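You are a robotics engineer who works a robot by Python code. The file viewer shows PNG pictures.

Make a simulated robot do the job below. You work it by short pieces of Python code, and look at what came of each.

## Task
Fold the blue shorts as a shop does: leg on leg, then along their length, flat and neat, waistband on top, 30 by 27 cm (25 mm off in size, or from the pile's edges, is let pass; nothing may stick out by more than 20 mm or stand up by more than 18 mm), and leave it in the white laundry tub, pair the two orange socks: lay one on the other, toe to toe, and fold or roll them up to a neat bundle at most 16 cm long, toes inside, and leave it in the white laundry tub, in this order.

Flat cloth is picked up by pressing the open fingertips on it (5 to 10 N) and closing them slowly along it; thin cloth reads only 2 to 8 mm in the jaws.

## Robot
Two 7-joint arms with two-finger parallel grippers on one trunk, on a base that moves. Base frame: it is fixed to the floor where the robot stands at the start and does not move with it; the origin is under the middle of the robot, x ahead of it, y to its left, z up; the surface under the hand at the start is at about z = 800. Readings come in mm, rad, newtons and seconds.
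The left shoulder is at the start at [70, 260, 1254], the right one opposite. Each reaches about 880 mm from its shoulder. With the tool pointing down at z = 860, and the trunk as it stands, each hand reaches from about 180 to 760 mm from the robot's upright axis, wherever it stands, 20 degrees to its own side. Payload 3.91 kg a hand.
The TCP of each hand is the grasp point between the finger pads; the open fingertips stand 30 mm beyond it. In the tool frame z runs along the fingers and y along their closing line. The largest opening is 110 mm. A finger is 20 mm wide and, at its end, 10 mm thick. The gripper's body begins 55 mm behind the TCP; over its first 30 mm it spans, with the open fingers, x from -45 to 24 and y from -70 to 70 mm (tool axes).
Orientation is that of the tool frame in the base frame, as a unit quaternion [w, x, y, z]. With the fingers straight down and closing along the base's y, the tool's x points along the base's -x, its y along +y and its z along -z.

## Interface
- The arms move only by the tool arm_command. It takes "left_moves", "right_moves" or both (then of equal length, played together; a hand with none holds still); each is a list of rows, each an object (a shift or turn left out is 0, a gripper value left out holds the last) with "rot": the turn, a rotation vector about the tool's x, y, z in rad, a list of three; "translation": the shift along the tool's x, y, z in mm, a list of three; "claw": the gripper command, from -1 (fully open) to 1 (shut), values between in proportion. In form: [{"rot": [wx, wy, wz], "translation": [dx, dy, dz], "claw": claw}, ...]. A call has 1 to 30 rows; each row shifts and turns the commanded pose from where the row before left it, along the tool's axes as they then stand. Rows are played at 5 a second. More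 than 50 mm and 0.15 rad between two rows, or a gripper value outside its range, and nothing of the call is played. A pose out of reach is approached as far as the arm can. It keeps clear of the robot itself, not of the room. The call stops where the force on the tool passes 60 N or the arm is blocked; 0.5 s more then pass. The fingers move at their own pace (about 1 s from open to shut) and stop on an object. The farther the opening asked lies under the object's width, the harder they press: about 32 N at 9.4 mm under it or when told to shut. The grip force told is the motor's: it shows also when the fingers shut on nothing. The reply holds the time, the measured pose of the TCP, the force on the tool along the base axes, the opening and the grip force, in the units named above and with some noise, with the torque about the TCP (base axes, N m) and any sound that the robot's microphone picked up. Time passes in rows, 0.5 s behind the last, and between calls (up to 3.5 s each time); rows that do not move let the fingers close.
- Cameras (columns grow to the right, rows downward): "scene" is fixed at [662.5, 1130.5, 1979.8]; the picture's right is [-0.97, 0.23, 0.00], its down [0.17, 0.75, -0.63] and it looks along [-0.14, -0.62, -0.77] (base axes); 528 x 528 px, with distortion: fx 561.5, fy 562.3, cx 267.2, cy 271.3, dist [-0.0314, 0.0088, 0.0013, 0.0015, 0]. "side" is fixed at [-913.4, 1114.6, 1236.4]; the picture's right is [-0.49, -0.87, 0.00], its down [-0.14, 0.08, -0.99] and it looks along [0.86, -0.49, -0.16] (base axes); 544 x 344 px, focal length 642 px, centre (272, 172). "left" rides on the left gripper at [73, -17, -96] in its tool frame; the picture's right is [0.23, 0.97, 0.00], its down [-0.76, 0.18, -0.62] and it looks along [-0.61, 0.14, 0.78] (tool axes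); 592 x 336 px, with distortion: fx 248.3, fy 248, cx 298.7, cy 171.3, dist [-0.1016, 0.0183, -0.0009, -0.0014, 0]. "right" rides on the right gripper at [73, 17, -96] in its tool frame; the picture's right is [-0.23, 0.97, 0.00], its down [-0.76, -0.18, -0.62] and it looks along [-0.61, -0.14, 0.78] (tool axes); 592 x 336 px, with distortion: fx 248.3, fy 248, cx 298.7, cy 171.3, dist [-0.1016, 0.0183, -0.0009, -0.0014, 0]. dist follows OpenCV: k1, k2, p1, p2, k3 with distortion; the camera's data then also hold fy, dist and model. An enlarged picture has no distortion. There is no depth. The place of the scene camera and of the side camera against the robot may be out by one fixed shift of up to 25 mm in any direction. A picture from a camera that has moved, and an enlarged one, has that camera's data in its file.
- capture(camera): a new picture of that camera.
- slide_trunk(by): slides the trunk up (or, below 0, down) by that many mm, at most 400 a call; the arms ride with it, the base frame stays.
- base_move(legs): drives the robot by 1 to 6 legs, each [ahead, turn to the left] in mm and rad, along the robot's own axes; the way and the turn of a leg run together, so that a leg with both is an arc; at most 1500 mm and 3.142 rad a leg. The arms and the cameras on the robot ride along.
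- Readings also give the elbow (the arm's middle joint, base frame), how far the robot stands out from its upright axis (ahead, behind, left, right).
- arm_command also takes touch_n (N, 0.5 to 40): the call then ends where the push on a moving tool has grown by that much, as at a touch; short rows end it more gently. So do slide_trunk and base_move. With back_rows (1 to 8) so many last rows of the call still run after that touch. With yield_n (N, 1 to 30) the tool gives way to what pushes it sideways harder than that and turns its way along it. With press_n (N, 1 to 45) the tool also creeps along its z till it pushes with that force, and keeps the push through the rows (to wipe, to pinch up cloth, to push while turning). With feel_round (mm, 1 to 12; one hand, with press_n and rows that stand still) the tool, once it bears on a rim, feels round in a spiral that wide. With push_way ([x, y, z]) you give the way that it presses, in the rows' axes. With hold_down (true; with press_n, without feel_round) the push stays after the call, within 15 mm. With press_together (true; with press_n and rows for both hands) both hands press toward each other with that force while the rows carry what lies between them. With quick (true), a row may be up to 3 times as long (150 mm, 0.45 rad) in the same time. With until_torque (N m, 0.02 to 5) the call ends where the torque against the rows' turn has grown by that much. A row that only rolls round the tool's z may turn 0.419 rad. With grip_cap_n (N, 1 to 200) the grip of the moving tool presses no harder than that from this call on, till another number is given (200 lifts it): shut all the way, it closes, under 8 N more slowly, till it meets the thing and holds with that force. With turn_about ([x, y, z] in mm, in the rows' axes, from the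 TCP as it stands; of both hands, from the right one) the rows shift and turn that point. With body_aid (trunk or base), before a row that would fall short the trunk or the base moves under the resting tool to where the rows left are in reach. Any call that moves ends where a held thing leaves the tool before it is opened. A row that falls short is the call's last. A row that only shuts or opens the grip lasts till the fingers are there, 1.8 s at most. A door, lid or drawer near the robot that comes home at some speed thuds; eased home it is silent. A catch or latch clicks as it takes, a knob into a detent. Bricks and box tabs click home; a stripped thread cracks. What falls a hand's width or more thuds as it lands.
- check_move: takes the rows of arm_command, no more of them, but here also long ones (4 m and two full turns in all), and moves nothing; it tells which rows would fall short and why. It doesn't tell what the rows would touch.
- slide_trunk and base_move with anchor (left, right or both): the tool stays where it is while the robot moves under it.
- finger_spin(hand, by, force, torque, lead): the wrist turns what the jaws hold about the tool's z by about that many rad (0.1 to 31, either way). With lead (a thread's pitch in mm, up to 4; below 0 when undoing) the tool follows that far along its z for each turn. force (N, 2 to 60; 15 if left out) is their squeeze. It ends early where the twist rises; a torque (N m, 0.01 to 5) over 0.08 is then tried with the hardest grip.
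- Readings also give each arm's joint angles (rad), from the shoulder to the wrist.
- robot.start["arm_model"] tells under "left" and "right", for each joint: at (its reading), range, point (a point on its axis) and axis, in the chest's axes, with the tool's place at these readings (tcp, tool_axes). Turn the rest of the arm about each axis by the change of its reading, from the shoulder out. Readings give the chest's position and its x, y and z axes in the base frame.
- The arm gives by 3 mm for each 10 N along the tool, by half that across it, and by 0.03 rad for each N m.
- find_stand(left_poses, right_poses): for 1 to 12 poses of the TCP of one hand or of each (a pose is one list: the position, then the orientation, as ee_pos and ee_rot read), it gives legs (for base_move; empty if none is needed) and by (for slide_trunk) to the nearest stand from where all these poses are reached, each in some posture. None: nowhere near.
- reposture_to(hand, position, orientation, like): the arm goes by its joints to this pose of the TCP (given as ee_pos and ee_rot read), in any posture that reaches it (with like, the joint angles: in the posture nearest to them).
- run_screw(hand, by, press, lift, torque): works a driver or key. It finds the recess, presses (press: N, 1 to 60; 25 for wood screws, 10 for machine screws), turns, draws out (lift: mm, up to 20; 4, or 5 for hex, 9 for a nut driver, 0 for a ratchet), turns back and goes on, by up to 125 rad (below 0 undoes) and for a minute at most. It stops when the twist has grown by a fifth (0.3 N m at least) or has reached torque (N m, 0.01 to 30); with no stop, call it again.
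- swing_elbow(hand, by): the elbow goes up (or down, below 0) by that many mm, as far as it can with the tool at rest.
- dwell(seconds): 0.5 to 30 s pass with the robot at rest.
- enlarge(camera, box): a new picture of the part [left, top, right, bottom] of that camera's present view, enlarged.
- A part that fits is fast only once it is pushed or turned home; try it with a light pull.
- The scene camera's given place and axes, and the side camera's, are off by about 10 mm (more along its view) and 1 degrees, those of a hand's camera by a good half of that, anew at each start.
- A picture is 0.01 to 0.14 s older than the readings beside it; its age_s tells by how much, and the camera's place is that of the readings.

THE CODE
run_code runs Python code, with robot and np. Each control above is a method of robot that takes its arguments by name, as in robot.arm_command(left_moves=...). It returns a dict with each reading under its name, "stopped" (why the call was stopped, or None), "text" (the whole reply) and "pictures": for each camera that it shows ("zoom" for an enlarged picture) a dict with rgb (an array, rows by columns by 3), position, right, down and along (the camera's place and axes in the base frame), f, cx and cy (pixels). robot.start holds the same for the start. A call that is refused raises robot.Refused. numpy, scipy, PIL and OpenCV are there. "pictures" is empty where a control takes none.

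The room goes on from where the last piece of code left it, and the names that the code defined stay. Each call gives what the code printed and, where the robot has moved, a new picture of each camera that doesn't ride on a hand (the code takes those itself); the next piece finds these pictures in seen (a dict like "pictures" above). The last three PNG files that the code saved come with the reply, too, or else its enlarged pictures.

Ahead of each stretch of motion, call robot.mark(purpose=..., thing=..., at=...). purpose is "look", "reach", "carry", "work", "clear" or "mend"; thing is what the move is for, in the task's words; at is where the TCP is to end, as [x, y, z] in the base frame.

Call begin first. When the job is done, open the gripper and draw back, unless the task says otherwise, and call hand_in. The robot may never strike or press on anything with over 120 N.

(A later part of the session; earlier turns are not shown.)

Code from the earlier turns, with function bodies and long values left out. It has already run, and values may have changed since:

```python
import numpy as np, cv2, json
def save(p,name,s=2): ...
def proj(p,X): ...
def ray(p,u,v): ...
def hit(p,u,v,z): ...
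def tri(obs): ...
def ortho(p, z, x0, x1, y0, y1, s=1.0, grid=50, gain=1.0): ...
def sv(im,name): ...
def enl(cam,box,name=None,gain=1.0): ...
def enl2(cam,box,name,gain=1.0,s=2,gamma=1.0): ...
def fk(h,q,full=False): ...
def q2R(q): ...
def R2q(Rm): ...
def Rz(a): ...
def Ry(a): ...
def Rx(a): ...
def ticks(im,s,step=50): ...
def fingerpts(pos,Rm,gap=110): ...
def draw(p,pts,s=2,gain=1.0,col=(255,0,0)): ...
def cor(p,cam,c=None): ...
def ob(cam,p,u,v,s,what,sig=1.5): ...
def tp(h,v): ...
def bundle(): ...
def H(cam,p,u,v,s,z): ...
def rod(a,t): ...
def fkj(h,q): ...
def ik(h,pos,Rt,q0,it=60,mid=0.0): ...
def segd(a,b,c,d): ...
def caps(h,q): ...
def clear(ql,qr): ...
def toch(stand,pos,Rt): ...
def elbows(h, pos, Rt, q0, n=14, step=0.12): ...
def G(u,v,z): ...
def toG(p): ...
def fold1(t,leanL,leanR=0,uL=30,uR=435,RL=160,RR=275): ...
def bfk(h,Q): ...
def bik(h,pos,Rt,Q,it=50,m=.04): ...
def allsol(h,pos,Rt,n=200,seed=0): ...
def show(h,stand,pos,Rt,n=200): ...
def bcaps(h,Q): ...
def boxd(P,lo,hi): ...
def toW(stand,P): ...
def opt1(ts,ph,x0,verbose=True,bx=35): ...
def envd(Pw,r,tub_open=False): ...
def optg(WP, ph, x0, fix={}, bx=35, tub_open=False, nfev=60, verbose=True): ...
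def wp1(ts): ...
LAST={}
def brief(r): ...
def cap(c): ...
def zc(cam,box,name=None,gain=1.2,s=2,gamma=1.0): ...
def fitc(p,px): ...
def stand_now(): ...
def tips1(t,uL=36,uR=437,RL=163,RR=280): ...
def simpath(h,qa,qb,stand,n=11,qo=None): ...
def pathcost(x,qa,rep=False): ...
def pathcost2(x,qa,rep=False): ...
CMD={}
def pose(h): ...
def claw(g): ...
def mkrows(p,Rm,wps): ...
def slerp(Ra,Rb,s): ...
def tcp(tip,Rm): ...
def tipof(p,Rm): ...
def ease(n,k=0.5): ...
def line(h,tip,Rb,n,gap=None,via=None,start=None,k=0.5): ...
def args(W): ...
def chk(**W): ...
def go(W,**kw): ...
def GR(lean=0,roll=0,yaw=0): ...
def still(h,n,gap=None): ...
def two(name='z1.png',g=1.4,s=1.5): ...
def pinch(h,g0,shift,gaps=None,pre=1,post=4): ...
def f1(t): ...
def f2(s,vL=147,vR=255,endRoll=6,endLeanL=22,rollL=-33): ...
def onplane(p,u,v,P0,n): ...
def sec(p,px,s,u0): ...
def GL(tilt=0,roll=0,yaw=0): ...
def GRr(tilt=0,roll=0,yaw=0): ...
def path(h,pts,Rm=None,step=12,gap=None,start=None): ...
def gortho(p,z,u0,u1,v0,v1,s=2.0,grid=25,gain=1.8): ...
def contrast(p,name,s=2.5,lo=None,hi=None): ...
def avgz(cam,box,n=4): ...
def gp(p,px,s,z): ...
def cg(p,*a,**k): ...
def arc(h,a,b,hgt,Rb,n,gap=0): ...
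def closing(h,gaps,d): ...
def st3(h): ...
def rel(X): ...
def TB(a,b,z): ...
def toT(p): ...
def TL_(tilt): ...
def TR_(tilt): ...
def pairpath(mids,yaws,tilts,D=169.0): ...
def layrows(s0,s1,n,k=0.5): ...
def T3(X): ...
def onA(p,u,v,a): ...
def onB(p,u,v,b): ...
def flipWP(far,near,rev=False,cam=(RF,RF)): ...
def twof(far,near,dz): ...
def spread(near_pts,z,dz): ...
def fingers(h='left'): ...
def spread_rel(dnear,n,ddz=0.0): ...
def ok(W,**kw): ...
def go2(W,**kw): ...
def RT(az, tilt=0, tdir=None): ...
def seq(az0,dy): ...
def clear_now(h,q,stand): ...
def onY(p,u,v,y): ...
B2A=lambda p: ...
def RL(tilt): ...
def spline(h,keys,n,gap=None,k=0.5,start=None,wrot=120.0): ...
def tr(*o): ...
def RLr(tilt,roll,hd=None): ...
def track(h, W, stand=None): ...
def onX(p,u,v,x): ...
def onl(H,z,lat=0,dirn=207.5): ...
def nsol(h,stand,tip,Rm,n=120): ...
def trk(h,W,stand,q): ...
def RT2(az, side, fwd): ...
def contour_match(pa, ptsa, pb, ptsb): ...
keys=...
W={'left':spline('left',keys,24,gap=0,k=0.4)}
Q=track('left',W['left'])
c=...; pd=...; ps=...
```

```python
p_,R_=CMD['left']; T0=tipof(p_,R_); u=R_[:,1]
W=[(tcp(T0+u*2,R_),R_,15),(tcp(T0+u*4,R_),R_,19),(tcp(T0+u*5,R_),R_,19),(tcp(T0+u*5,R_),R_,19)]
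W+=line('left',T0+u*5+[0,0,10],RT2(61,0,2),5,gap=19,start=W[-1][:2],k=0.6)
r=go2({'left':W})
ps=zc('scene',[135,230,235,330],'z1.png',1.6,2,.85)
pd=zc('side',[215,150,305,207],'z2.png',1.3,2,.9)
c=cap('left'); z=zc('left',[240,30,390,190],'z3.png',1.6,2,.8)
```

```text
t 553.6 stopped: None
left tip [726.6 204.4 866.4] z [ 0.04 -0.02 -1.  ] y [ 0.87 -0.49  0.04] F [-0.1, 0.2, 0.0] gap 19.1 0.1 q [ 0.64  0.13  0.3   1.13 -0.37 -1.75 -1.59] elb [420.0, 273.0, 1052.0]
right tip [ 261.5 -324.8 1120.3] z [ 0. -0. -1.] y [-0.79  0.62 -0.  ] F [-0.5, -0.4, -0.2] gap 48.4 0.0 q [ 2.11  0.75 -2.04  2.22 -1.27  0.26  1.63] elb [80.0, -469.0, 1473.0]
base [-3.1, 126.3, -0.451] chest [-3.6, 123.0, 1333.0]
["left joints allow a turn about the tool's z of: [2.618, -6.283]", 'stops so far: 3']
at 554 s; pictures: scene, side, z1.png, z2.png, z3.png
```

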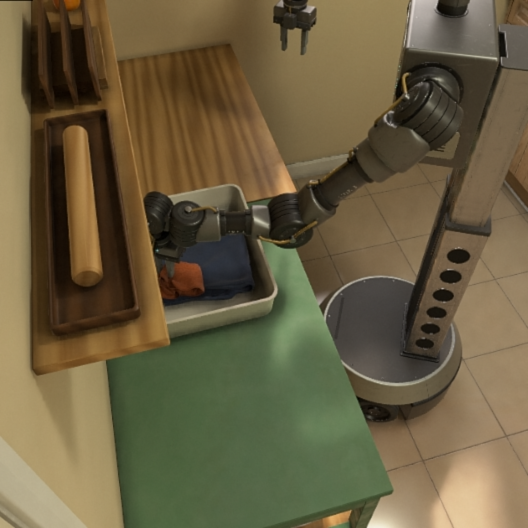

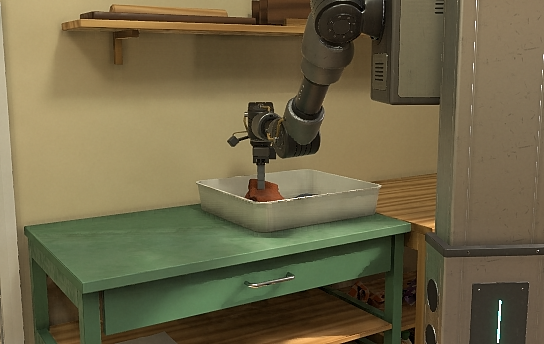

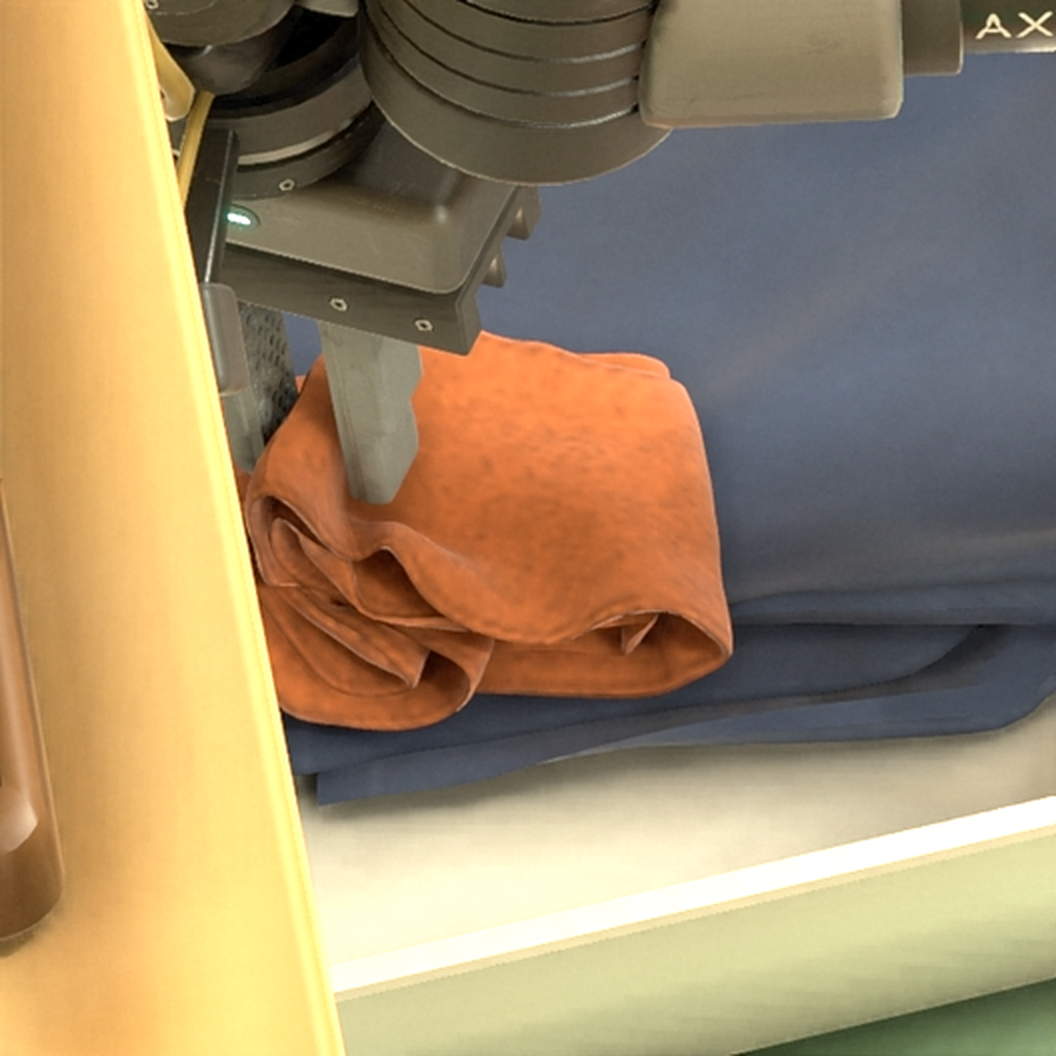

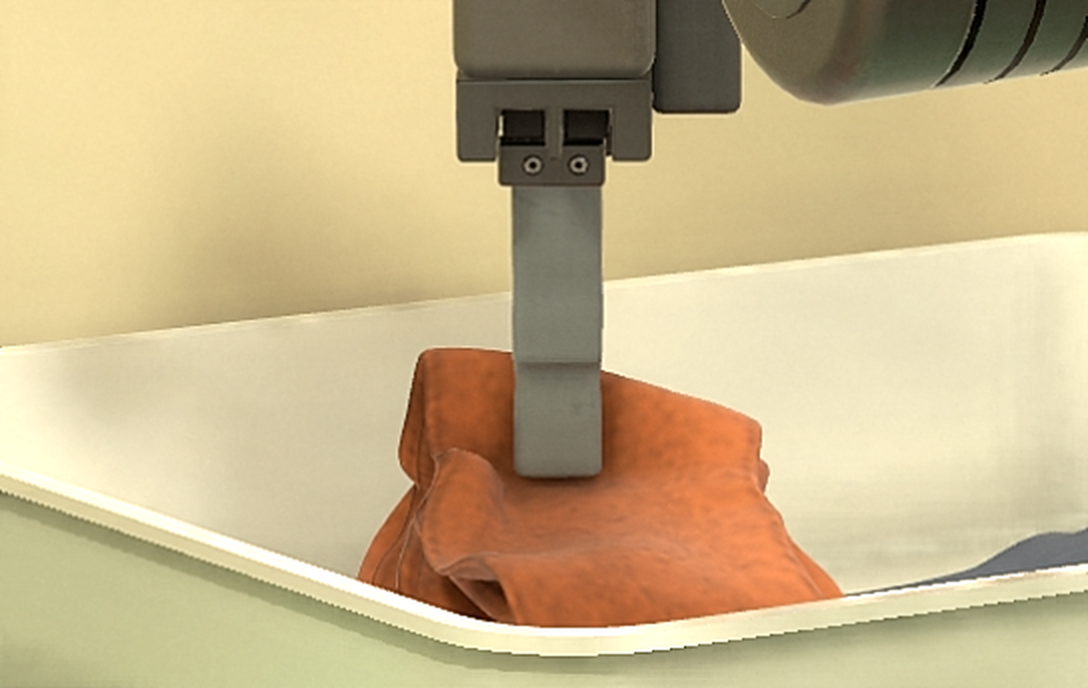

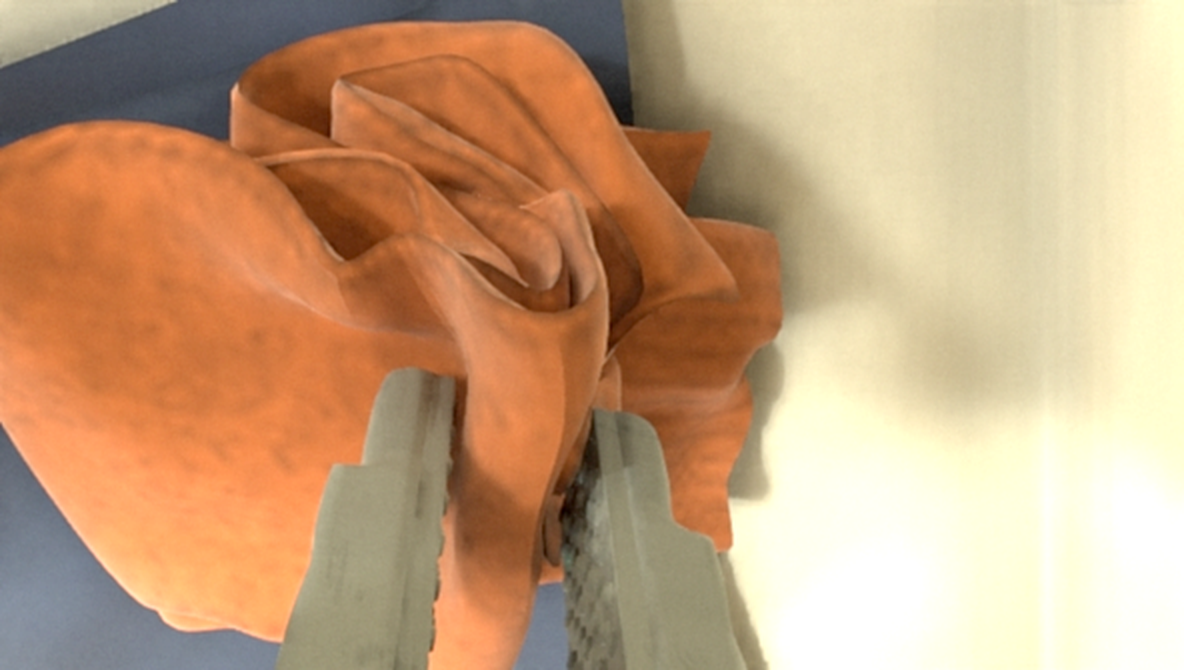

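```python
p_,R_=CMD['left']; T0=tipof(p_,R_); u=R_[:,1]
W=[(tcp(T0+u*2,R_),R_,23),(tcp(T0+u*4+[0,0,1],R_),R_,28),(tcp(T0+u*4.5+[0,0,2.5],R_),R_,28),(tcp(T0+u*4.5+[0,0,4],R_),R_,28)]
r=go2({'left':W})
ps=zc('scene',[135,230,235,330],'z1.png',1.6,2,.85)
pd=zc('side',[215,150,305,207],'z2.png',1.3,2,.9)
c=cap('left'); z=zc('left',[240,30,390,190],'z3.png',1.6,2,.8)
```

```text
t 554.8 stopped: None
left tip [730.9 201.9 870.8] z [ 0.04 -0.02 -1.  ] y [ 0.87 -0.49  0.04] F [-0.3, 0.2, -0.1] gap 28.1 0.1 q [ 0.66  0.13  0.29  1.11 -0.37 -1.75 -1.58] elb [425.0, 272.0, 1056.0]
right tip [ 261.5 -324.9 1120.3] z [ 0. -0. -1.] y [-0.79  0.62 -0.  ] F [-0.4, -0.3, -0.2] gap 48.4 0.1 q [ 2.11  0.75 -2.04  2.22 -1.27  0.26  1.63] elb [80.0, -469.0, 1473.0]
base [-3.1, 126.3, -0.451] chest [-3.5, 122.9, 1333.0]
["left joints allow a turn about the tool's z of: [2.618, -6.283]", 'stops so far: 3']
at 555 s; pictures: scene, side, z1.png, z2.png, z3.png
```

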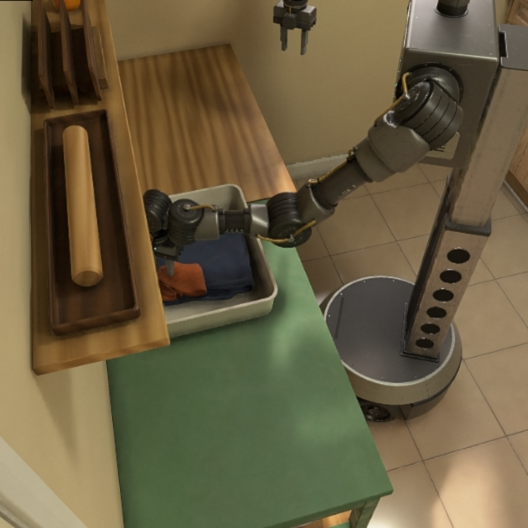

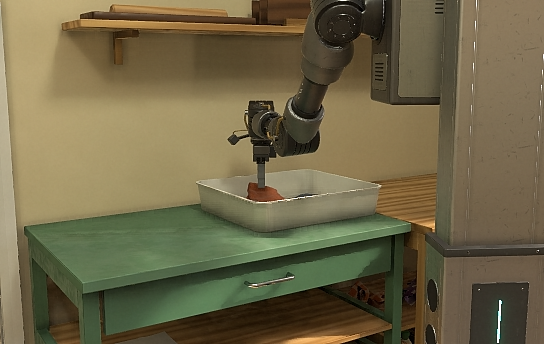

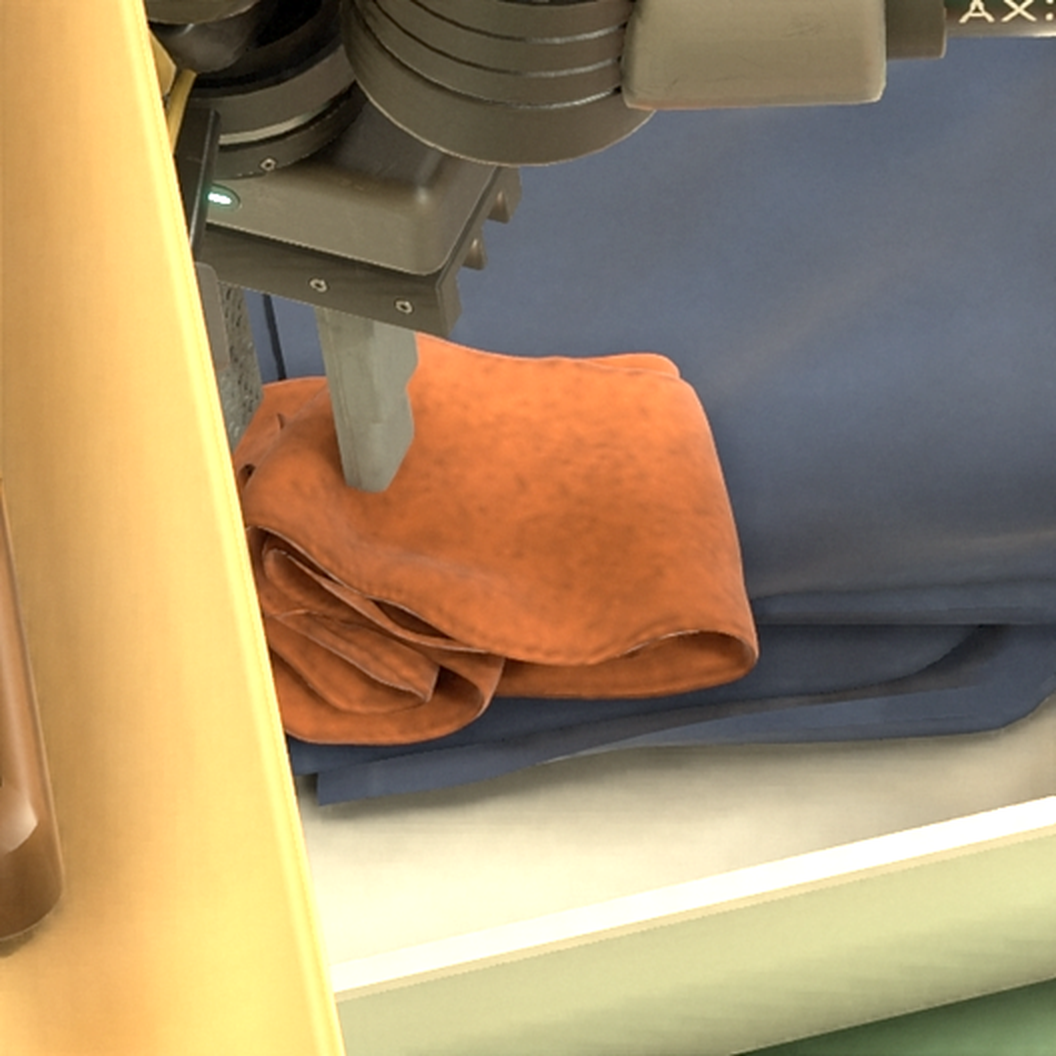

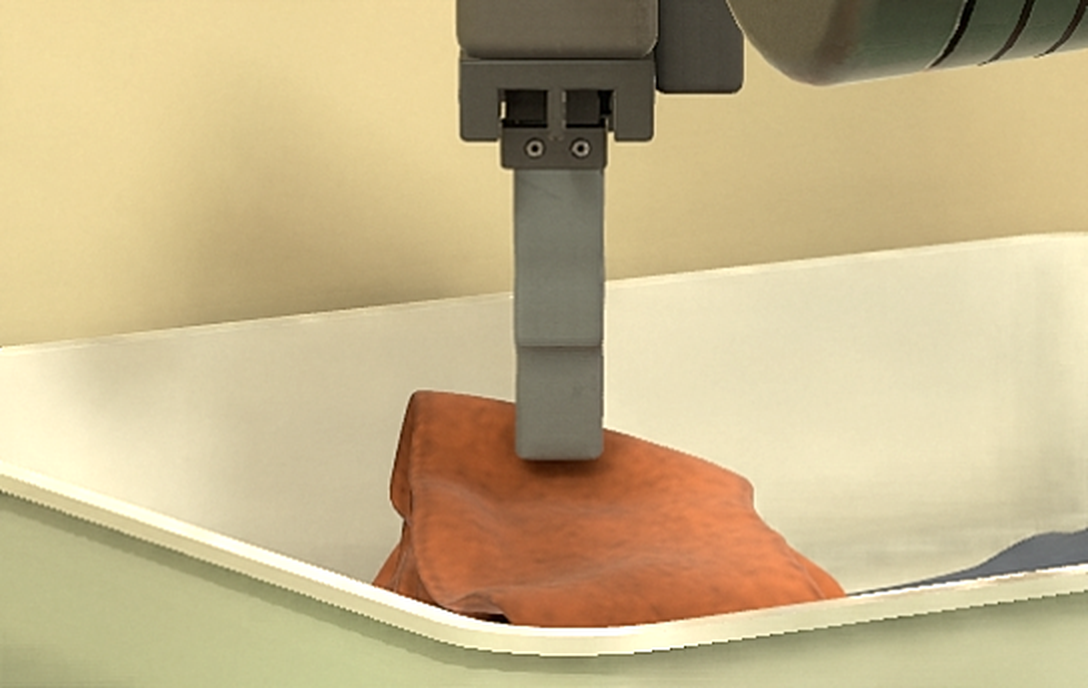

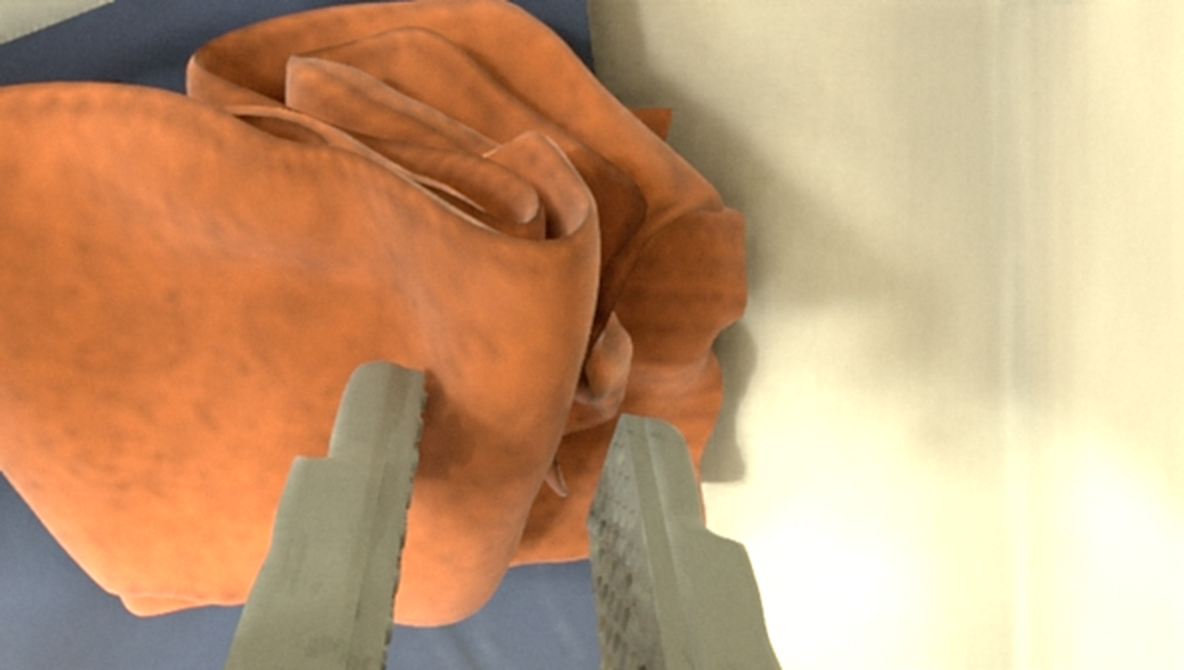

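```python
pz=zc('scene',[150,255,200,305],'z1.png',1.7,2,.85)
print('heel',tr((ps,757,660),(c,*(np.array([285,145])))))
print('toe M',tr((ps,247,468),(z,590,400)))
print('toe R',tr((ps,280,415),(z,565,495)))
print('fold1 left top',tr((ps,255,527),(z,560,240),(pd,415,392)))
print('fold1 left bottom',tr((ps,275,615),(z,535,133),(pd,400,512)))
print('fold1 right',tr((z,470,620),(pd,752,485)))
for n,u,v in [('A end L',670,108),('B end L',743,210),('B end M',745,315),('toe L',722,208),('toe B L',645,205),('edge',597,260),('edge',575,380),('edge',540,490),('edge',505,575)]:
    print(n,[np.round(hit(z,u/2,v/2,zz)[:2]) for zz in (825,838,850,865,875)])
print(fingers())
save(np.clip(255*(c['rgb']/255.)**0.8*1.5,0,255).astype(np.uint8),'z3.png',2)
```

```text
heel (array([633., 256., 824.]), [1.5, 1.5])
toe M (array([743., 208., 873.]), [0.7, 0.7])
toe R (array([735., 190., 870.]), [0.1, 0.1])
fold1 left top (array([744., 233., 882.]), [0.5, 1.2, 1.2])
fold1 left bottom (array([744., 238., 853.]), [0.3, 1.5, 1.2])
fold1 right (array([709., 158., 857.]), [1.4, 1.4])
A end L [array([766., 229.]), array([765., 233.]), array([764., 236.]), array([762., 240.]), array([761., 243.])]
B end L [array([776., 209.]), array([774., 214.]), array([772., 219.]), array([769., 225.]), array([767., 228.])]
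B end M [array([773., 189.]), array([771., 196.]), array([770., 202.]), array([767., 209.]), array([766., 214.])]
toe L [array([772., 210.]), array([770., 215.]), array([769., 220.]), array([766., 226.]), array([765., 229.])]
toe B L [array([759., 215.]), array([758., 219.]), array([758., 224.]), array([756., 229.]), array([756., 233.])]
edge [array([749., 208.]), array([749., 213.]), array([749., 218.]), array([748., 224.]), array([748., 228.])]
edge [array([739., 186.]), array([740., 193.]), array([740., 199.]), array([741., 207.]), array([741., 212.])]
edge [array([726., 163.]), array([728., 172.]), array([729., 180.]), array([731., 189.]), array([732., 196.])]
edge [array([713., 144.]), array([715., 154.]), array([717., 163.]), array([720., 174.]), array([722., 182.])]
(array([747.47572552, 192.62620218, 871.56057279]), array([714.23478049, 211.18614152, 870.08469179]))
at 555 s; pictures: z1.png, z3.png
```

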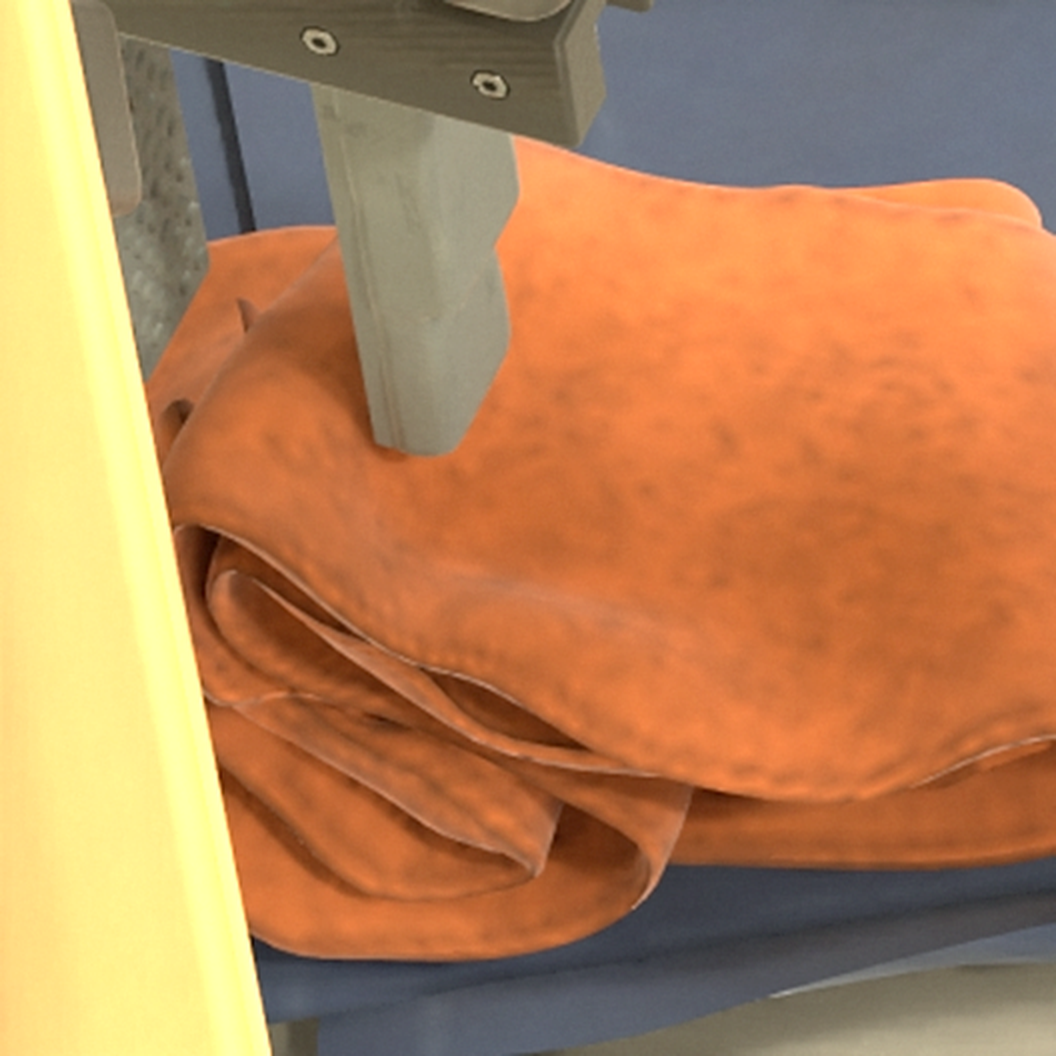

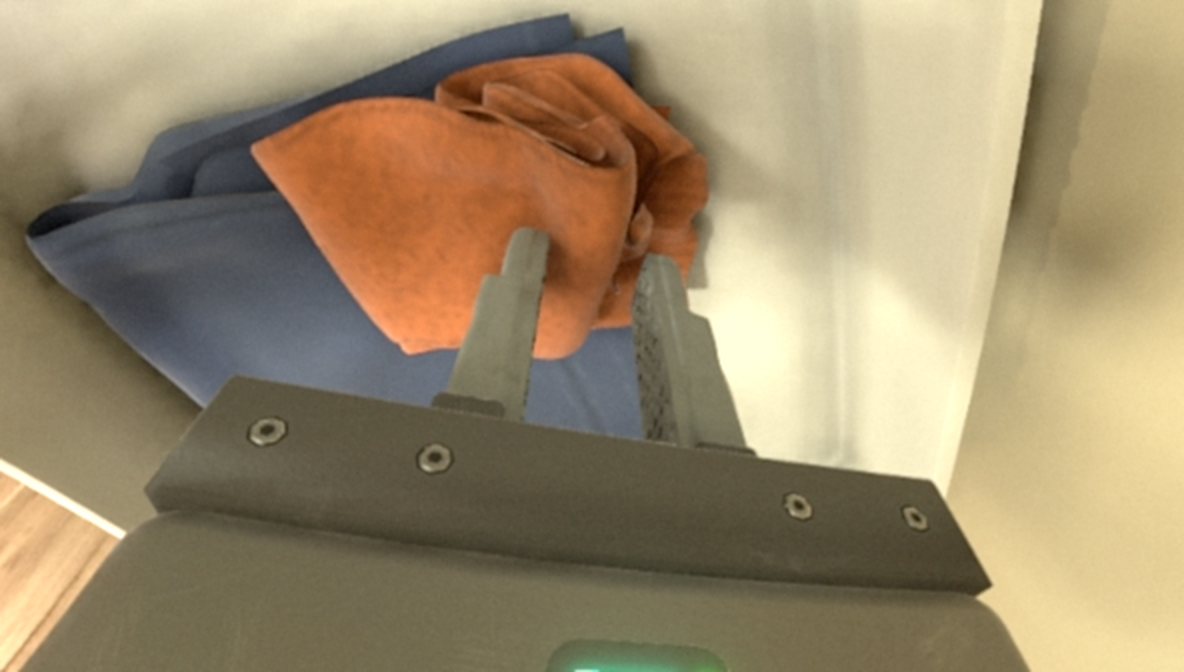

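```python
Rq=RT2(70,0,8); Pn=np.array([720,233,845.]); g=40
T=Pn+Rq[:,1]*g/2
print(T)
W={'left':spline('left',[((735,208,881),RT2(64,0,5)),(T+[0,0,32],Rq),(T,Rq)],14,gap=g,k=0.5)}
r=go2(W,touch_n=2.0)
ps=zc('scene',[135,230,235,330],'z1.png',1.6,2,.85)
pd=zc('side',[215,150,305,207],'z2.png',1.3,2,.9)
c=cap('left'); z=zc('left',[240,50,390,190],'z3.png',1.6,2,.8)
print(fingers())
```

```text
[738.61095194 226.22616746 847.78346202]
t 558.2 stopped: None
left tip [738.4 225.7 846.9] z [ 0.14 -0.05 -0.99] y [ 0.93 -0.34  0.14] F [-0.1, 0.2, 0.8] gap 40.2 0.0 q [ 0.58  0.15  0.32  1.17 -0.33 -1.62 -1.5 ] elb [406.0, 289.0, 1037.0]
right tip [ 261.6 -324.8 1120.3] z [ 0. -0. -1.] y [-0.79  0.62 -0.  ] F [-0.4, -0.5, -0.2] gap 48.4 0.0 q [ 2.11  0.75 -2.04  2.22 -1.27  0.26  1.63] elb [80.0, -469.0, 1473.0]
base [-3.1, 126.3, -0.449] chest [-3.5, 123.0, 1333.0]
["left joints allow a turn about the tool's z of: [3.84, -6.283]", 'stops so far: 3']
(array([761.7064535 , 217.17197011, 850.55513634]), array([715.03196087, 234.15972875, 843.27861282]))
at 559 s; pictures: scene, side, z1.png, z2.png, z3.png
```

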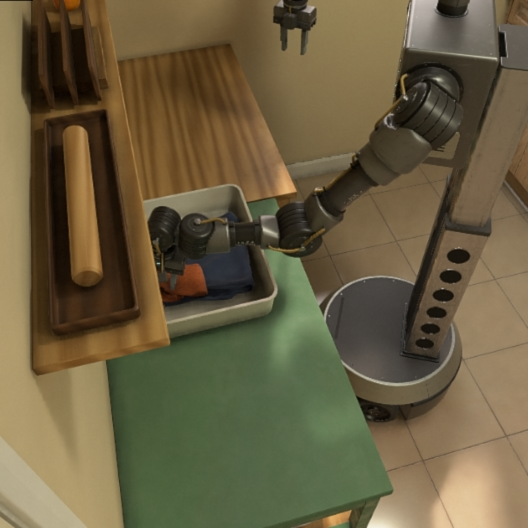

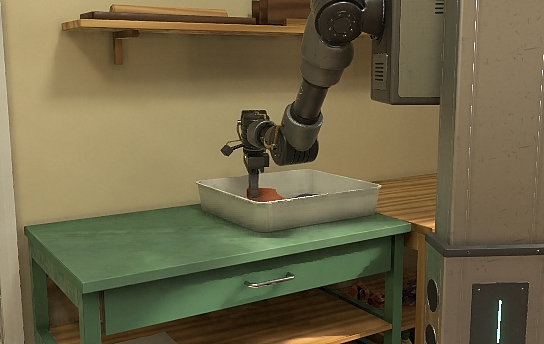

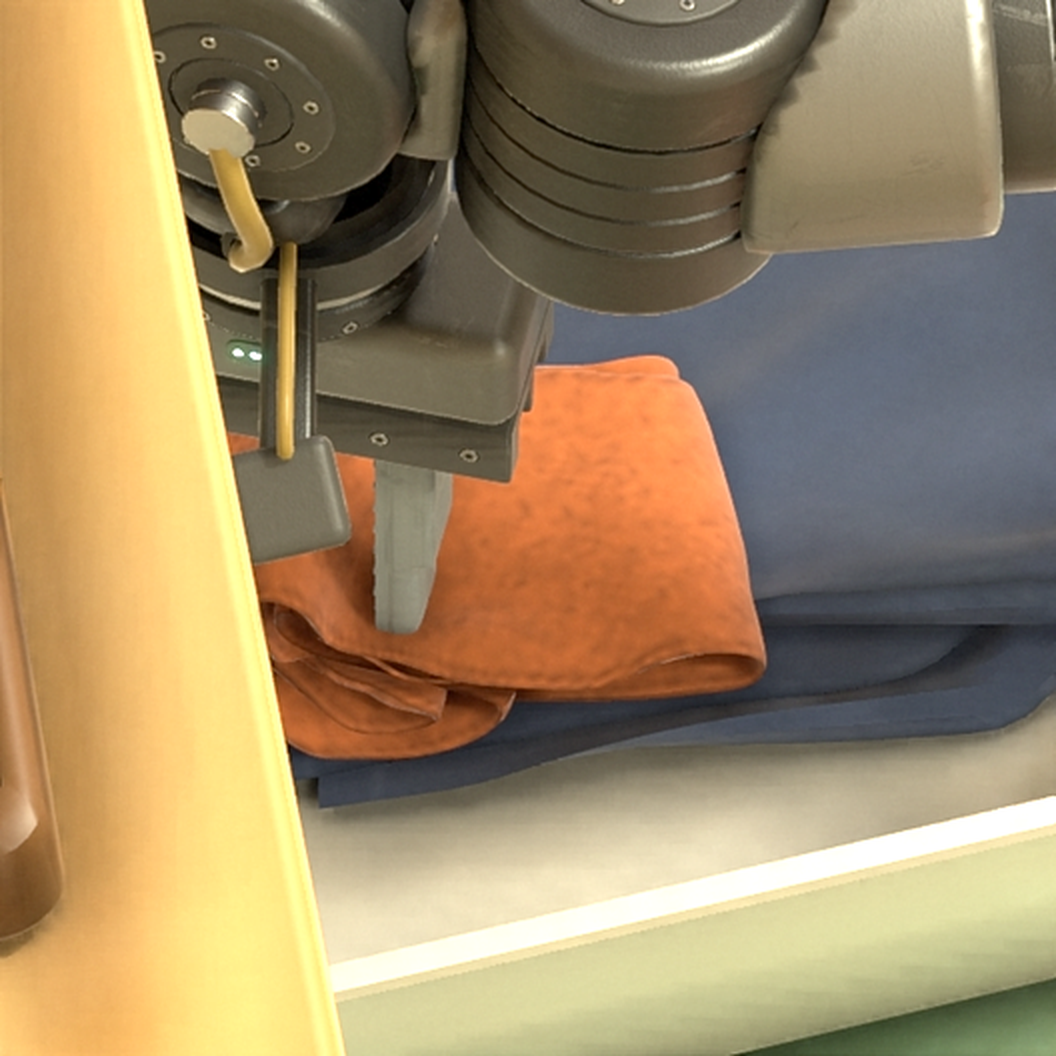

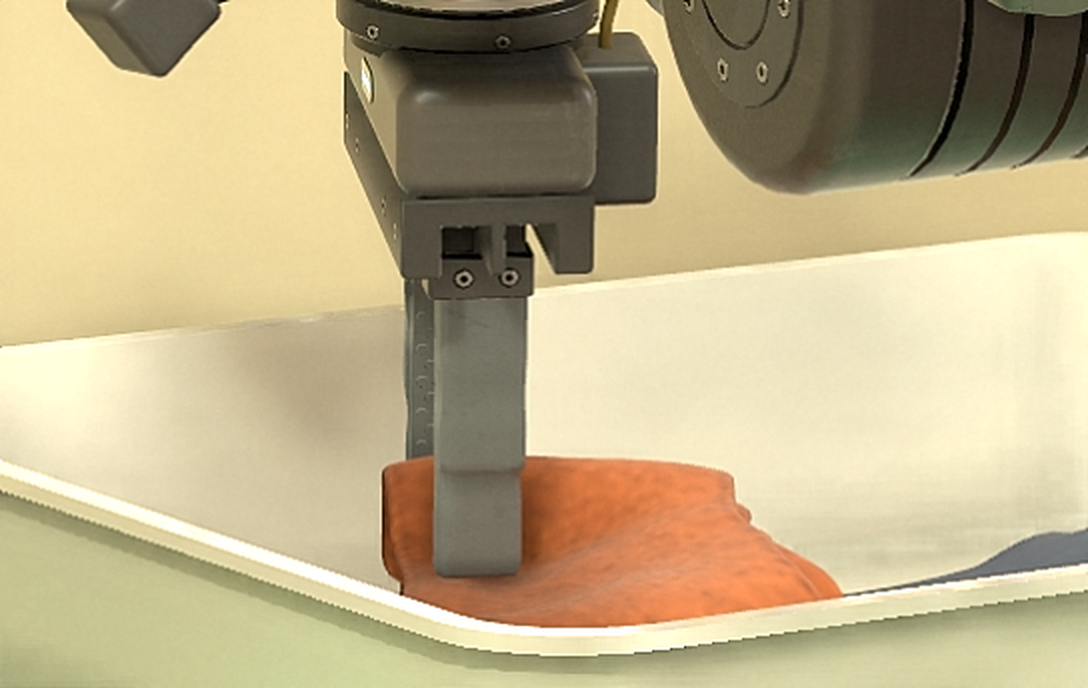

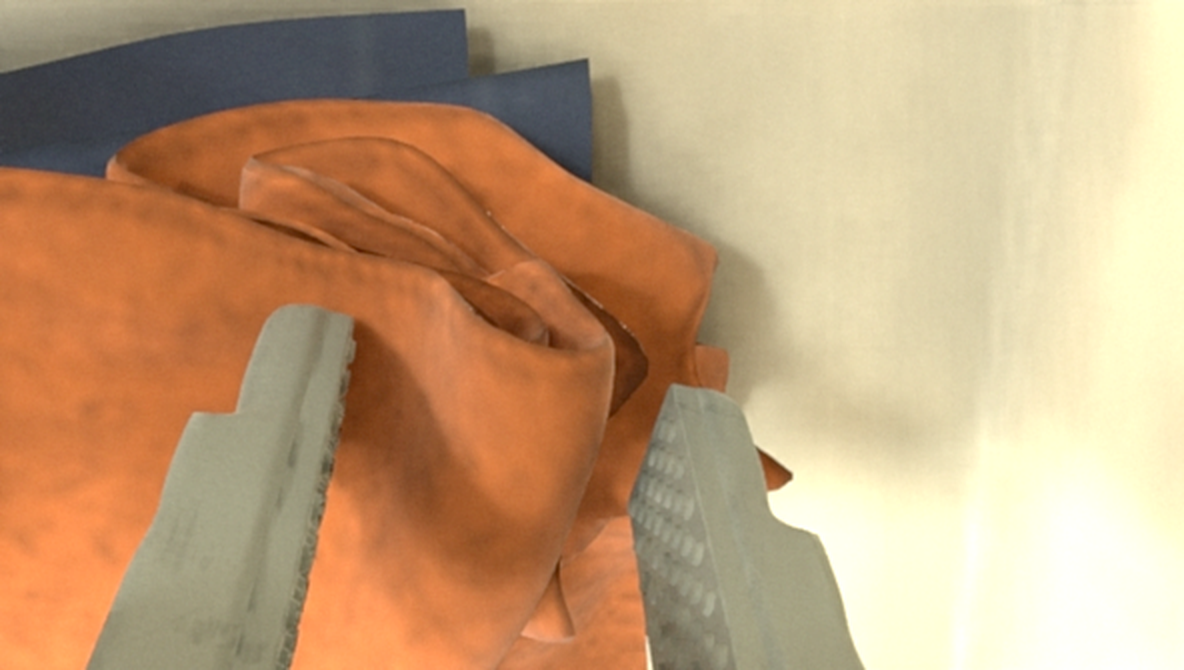

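```python
p_,R_=pose('left'); Pn=tipof(p_,R_)-R_[:,1]*LAST['left_finger_gap']/2
print(Pn)
W=[]
for g,th in [(40,11),(37,14),(33,16),(29,17),(25,17),(20,17),(15,17)]:
    Rm=RT2(70,0,th); W.append((tcp(Pn+Rm[:,1]*g/2,Rm),Rm,g))
Rm=RT2(70,0,17)
W+= [(tcp(Pn+Rm[:,1]*4+[0,0,0.5],Rm),Rm,0)]*6
W+=line('left',(731,229,862),RT2(72,0,10),6,gap=0,k=0.5,start=W[-1][:2])
CMD.clear()
r=go2({'left':W})
ps=zc('scene',[135,230,235,330],'z1.png',1.6,2,.85)
pd=zc('side',[215,150,305,207],'z2.png',1.3,2,.9)
c=cap('left'); z=zc('left',[240,50,390,190],'z3.png',1.6,2,.8)
```

```text
[719.68081472 232.46772092 844.00336615]
t 563.3 stopped: None
left tip [730.7 229.5 861.4] z [ 0.16 -0.06 -0.99] y [ 0.94 -0.31  0.17] F [-0.4, 0.1, 0.2] gap 7.4 6.9 q [ 0.55  0.13  0.35  1.27 -0.34 -1.67 -1.48] elb [395.0, 287.0, 1029.0]
right tip [ 261.5 -324.8 1120.3] z [ 0. -0. -1.] y [-0.79  0.62 -0.  ] F [-0.7, -0.4, -0.2] gap 48.4 0.0 q [ 2.11  0.75 -2.04  2.22 -1.27  0.26  1.63] elb [80.0, -469.0, 1473.0]
base [-3.1, 126.3, -0.451] chest [-3.6, 123.0, 1333.0]
["left joints allow a turn about the tool's z of: [2.618, -6.109]", 'stops so far: 3']
at 565 s; pictures: scene, side, z1.png, z2.png, z3.png
```

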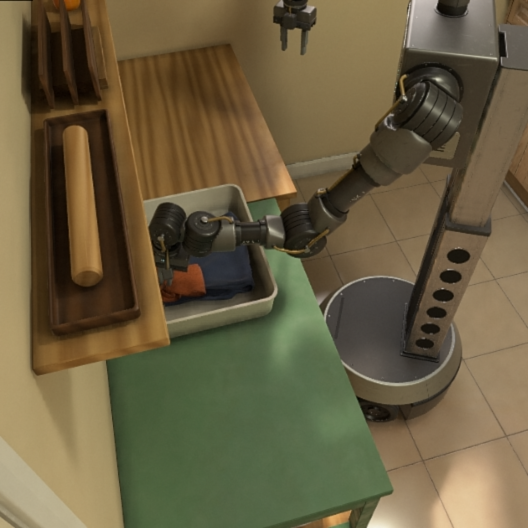

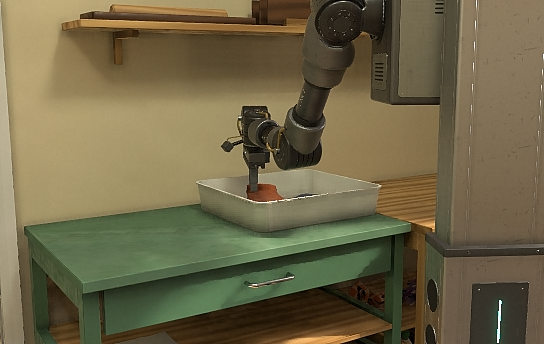

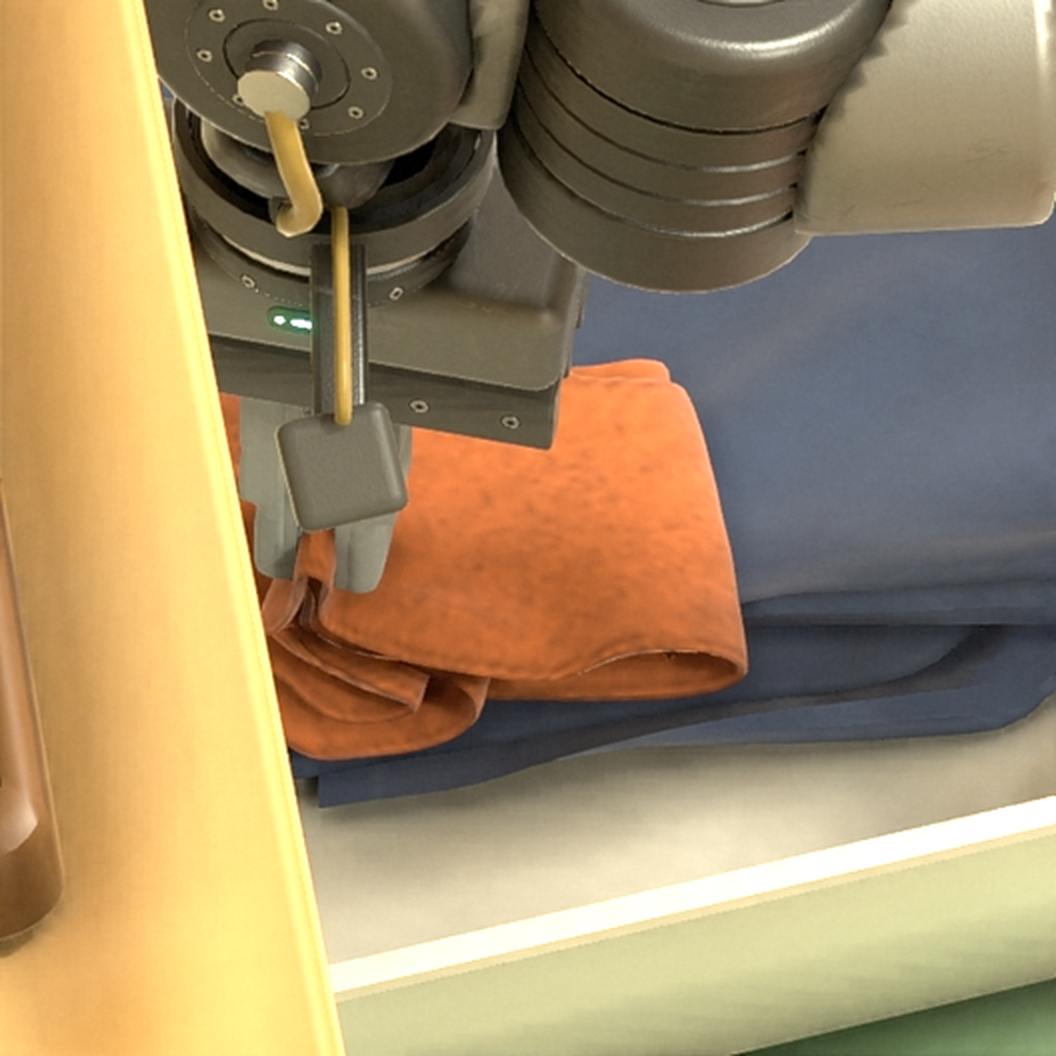

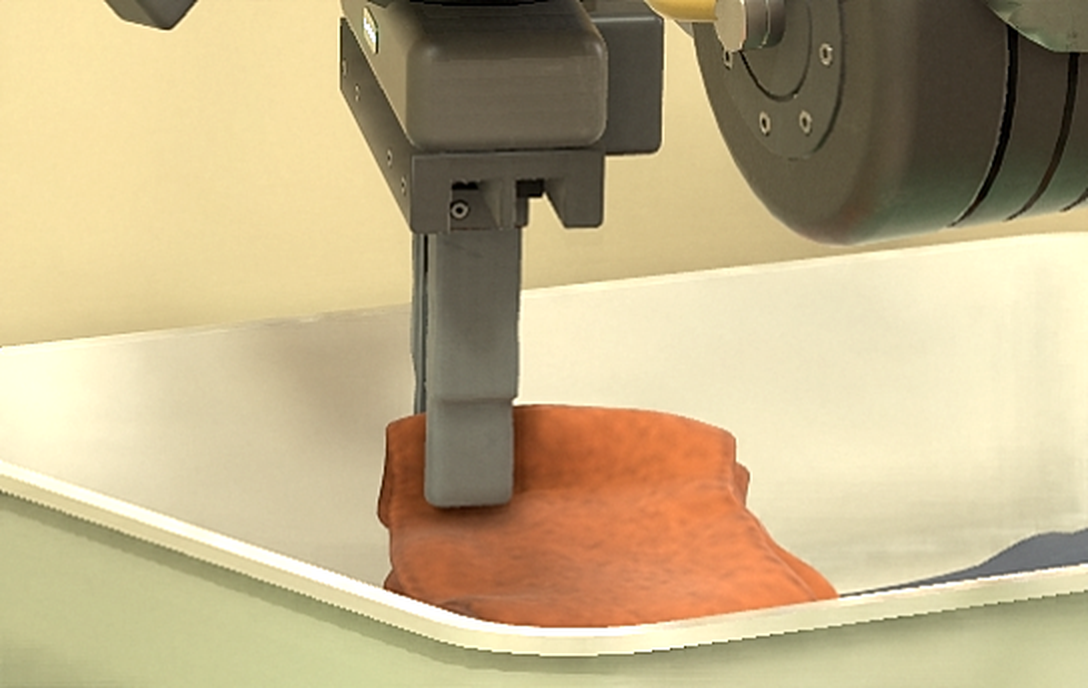

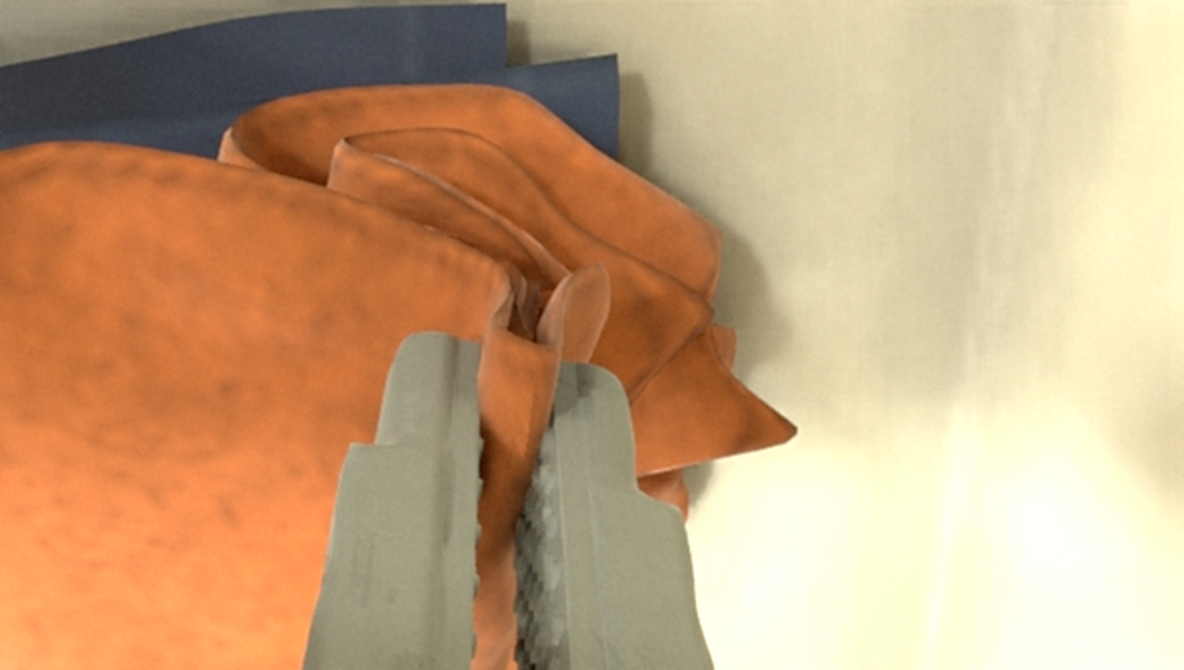

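```python
for n,u,v in [('toe tip',797,430),('toe L',720,235),('toe2',712,312),('B end',735,330)]:
    print(n,[np.round(hit(z,u/2,v/2,zz)[:2]) for zz in (825,838,850)])
keys=[((700,238,890),RT2(71,0,12)),((655,248,912),RT2(70,0,19))]
W={'left':spline('left',keys,14,gap=0,k=0.5)}
print(ok(W))
r=go2(W)
ps=zc('scene',[135,225,240,330],'z1.png',1.6,2,.85)
pd=zc('side',[210,140,315,207],'z2.png',1.3,2,.9)
c=cap('left'); save(np.clip(255*(c['rgb']/255.)**0.8*1.5,0,255).astype(np.uint8),'z3.png',2)
```

```text
toe tip [array([786., 191.]), array([781., 201.]), array([776., 210.])]
toe L [array([770., 231.]), array([766., 238.]), array([762., 244.])]
toe2 [array([770., 218.]), array([765., 226.]), array([761., 233.])]
B end [array([774., 214.]), array([769., 222.]), array([765., 229.])]
True
t 568.2 stopped: None
left tip [654.9 248.9 912.4] z [ 0.3  -0.11 -0.95] y [ 0.89 -0.32  0.32] F [0.1, 0.2, 0.0] gap 7.4 6.9 q [ 0.36 -0.06  0.56  1.83 -0.4  -1.83 -1.65] elb [312.0, 252.0, 989.0]
right tip [ 261.5 -324.9 1120.3] z [ 0. -0. -1.] y [-0.79  0.62 -0.  ] F [-0.4, -0.4, -0.1] gap 48.4 0.1 q [ 2.11  0.75 -2.04  2.22 -1.27  0.26  1.63] elb [80.0, -469.0, 1473.0]
base [-3.1, 126.3, -0.451] chest [-3.6, 123.0, 1333.0]
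["left joints allow a turn about the tool's z of: [1.745, -1.222]", 'stops so far: 3']
at 568 s; pictures: scene, side, z1.png, z2.png, z3.png
```

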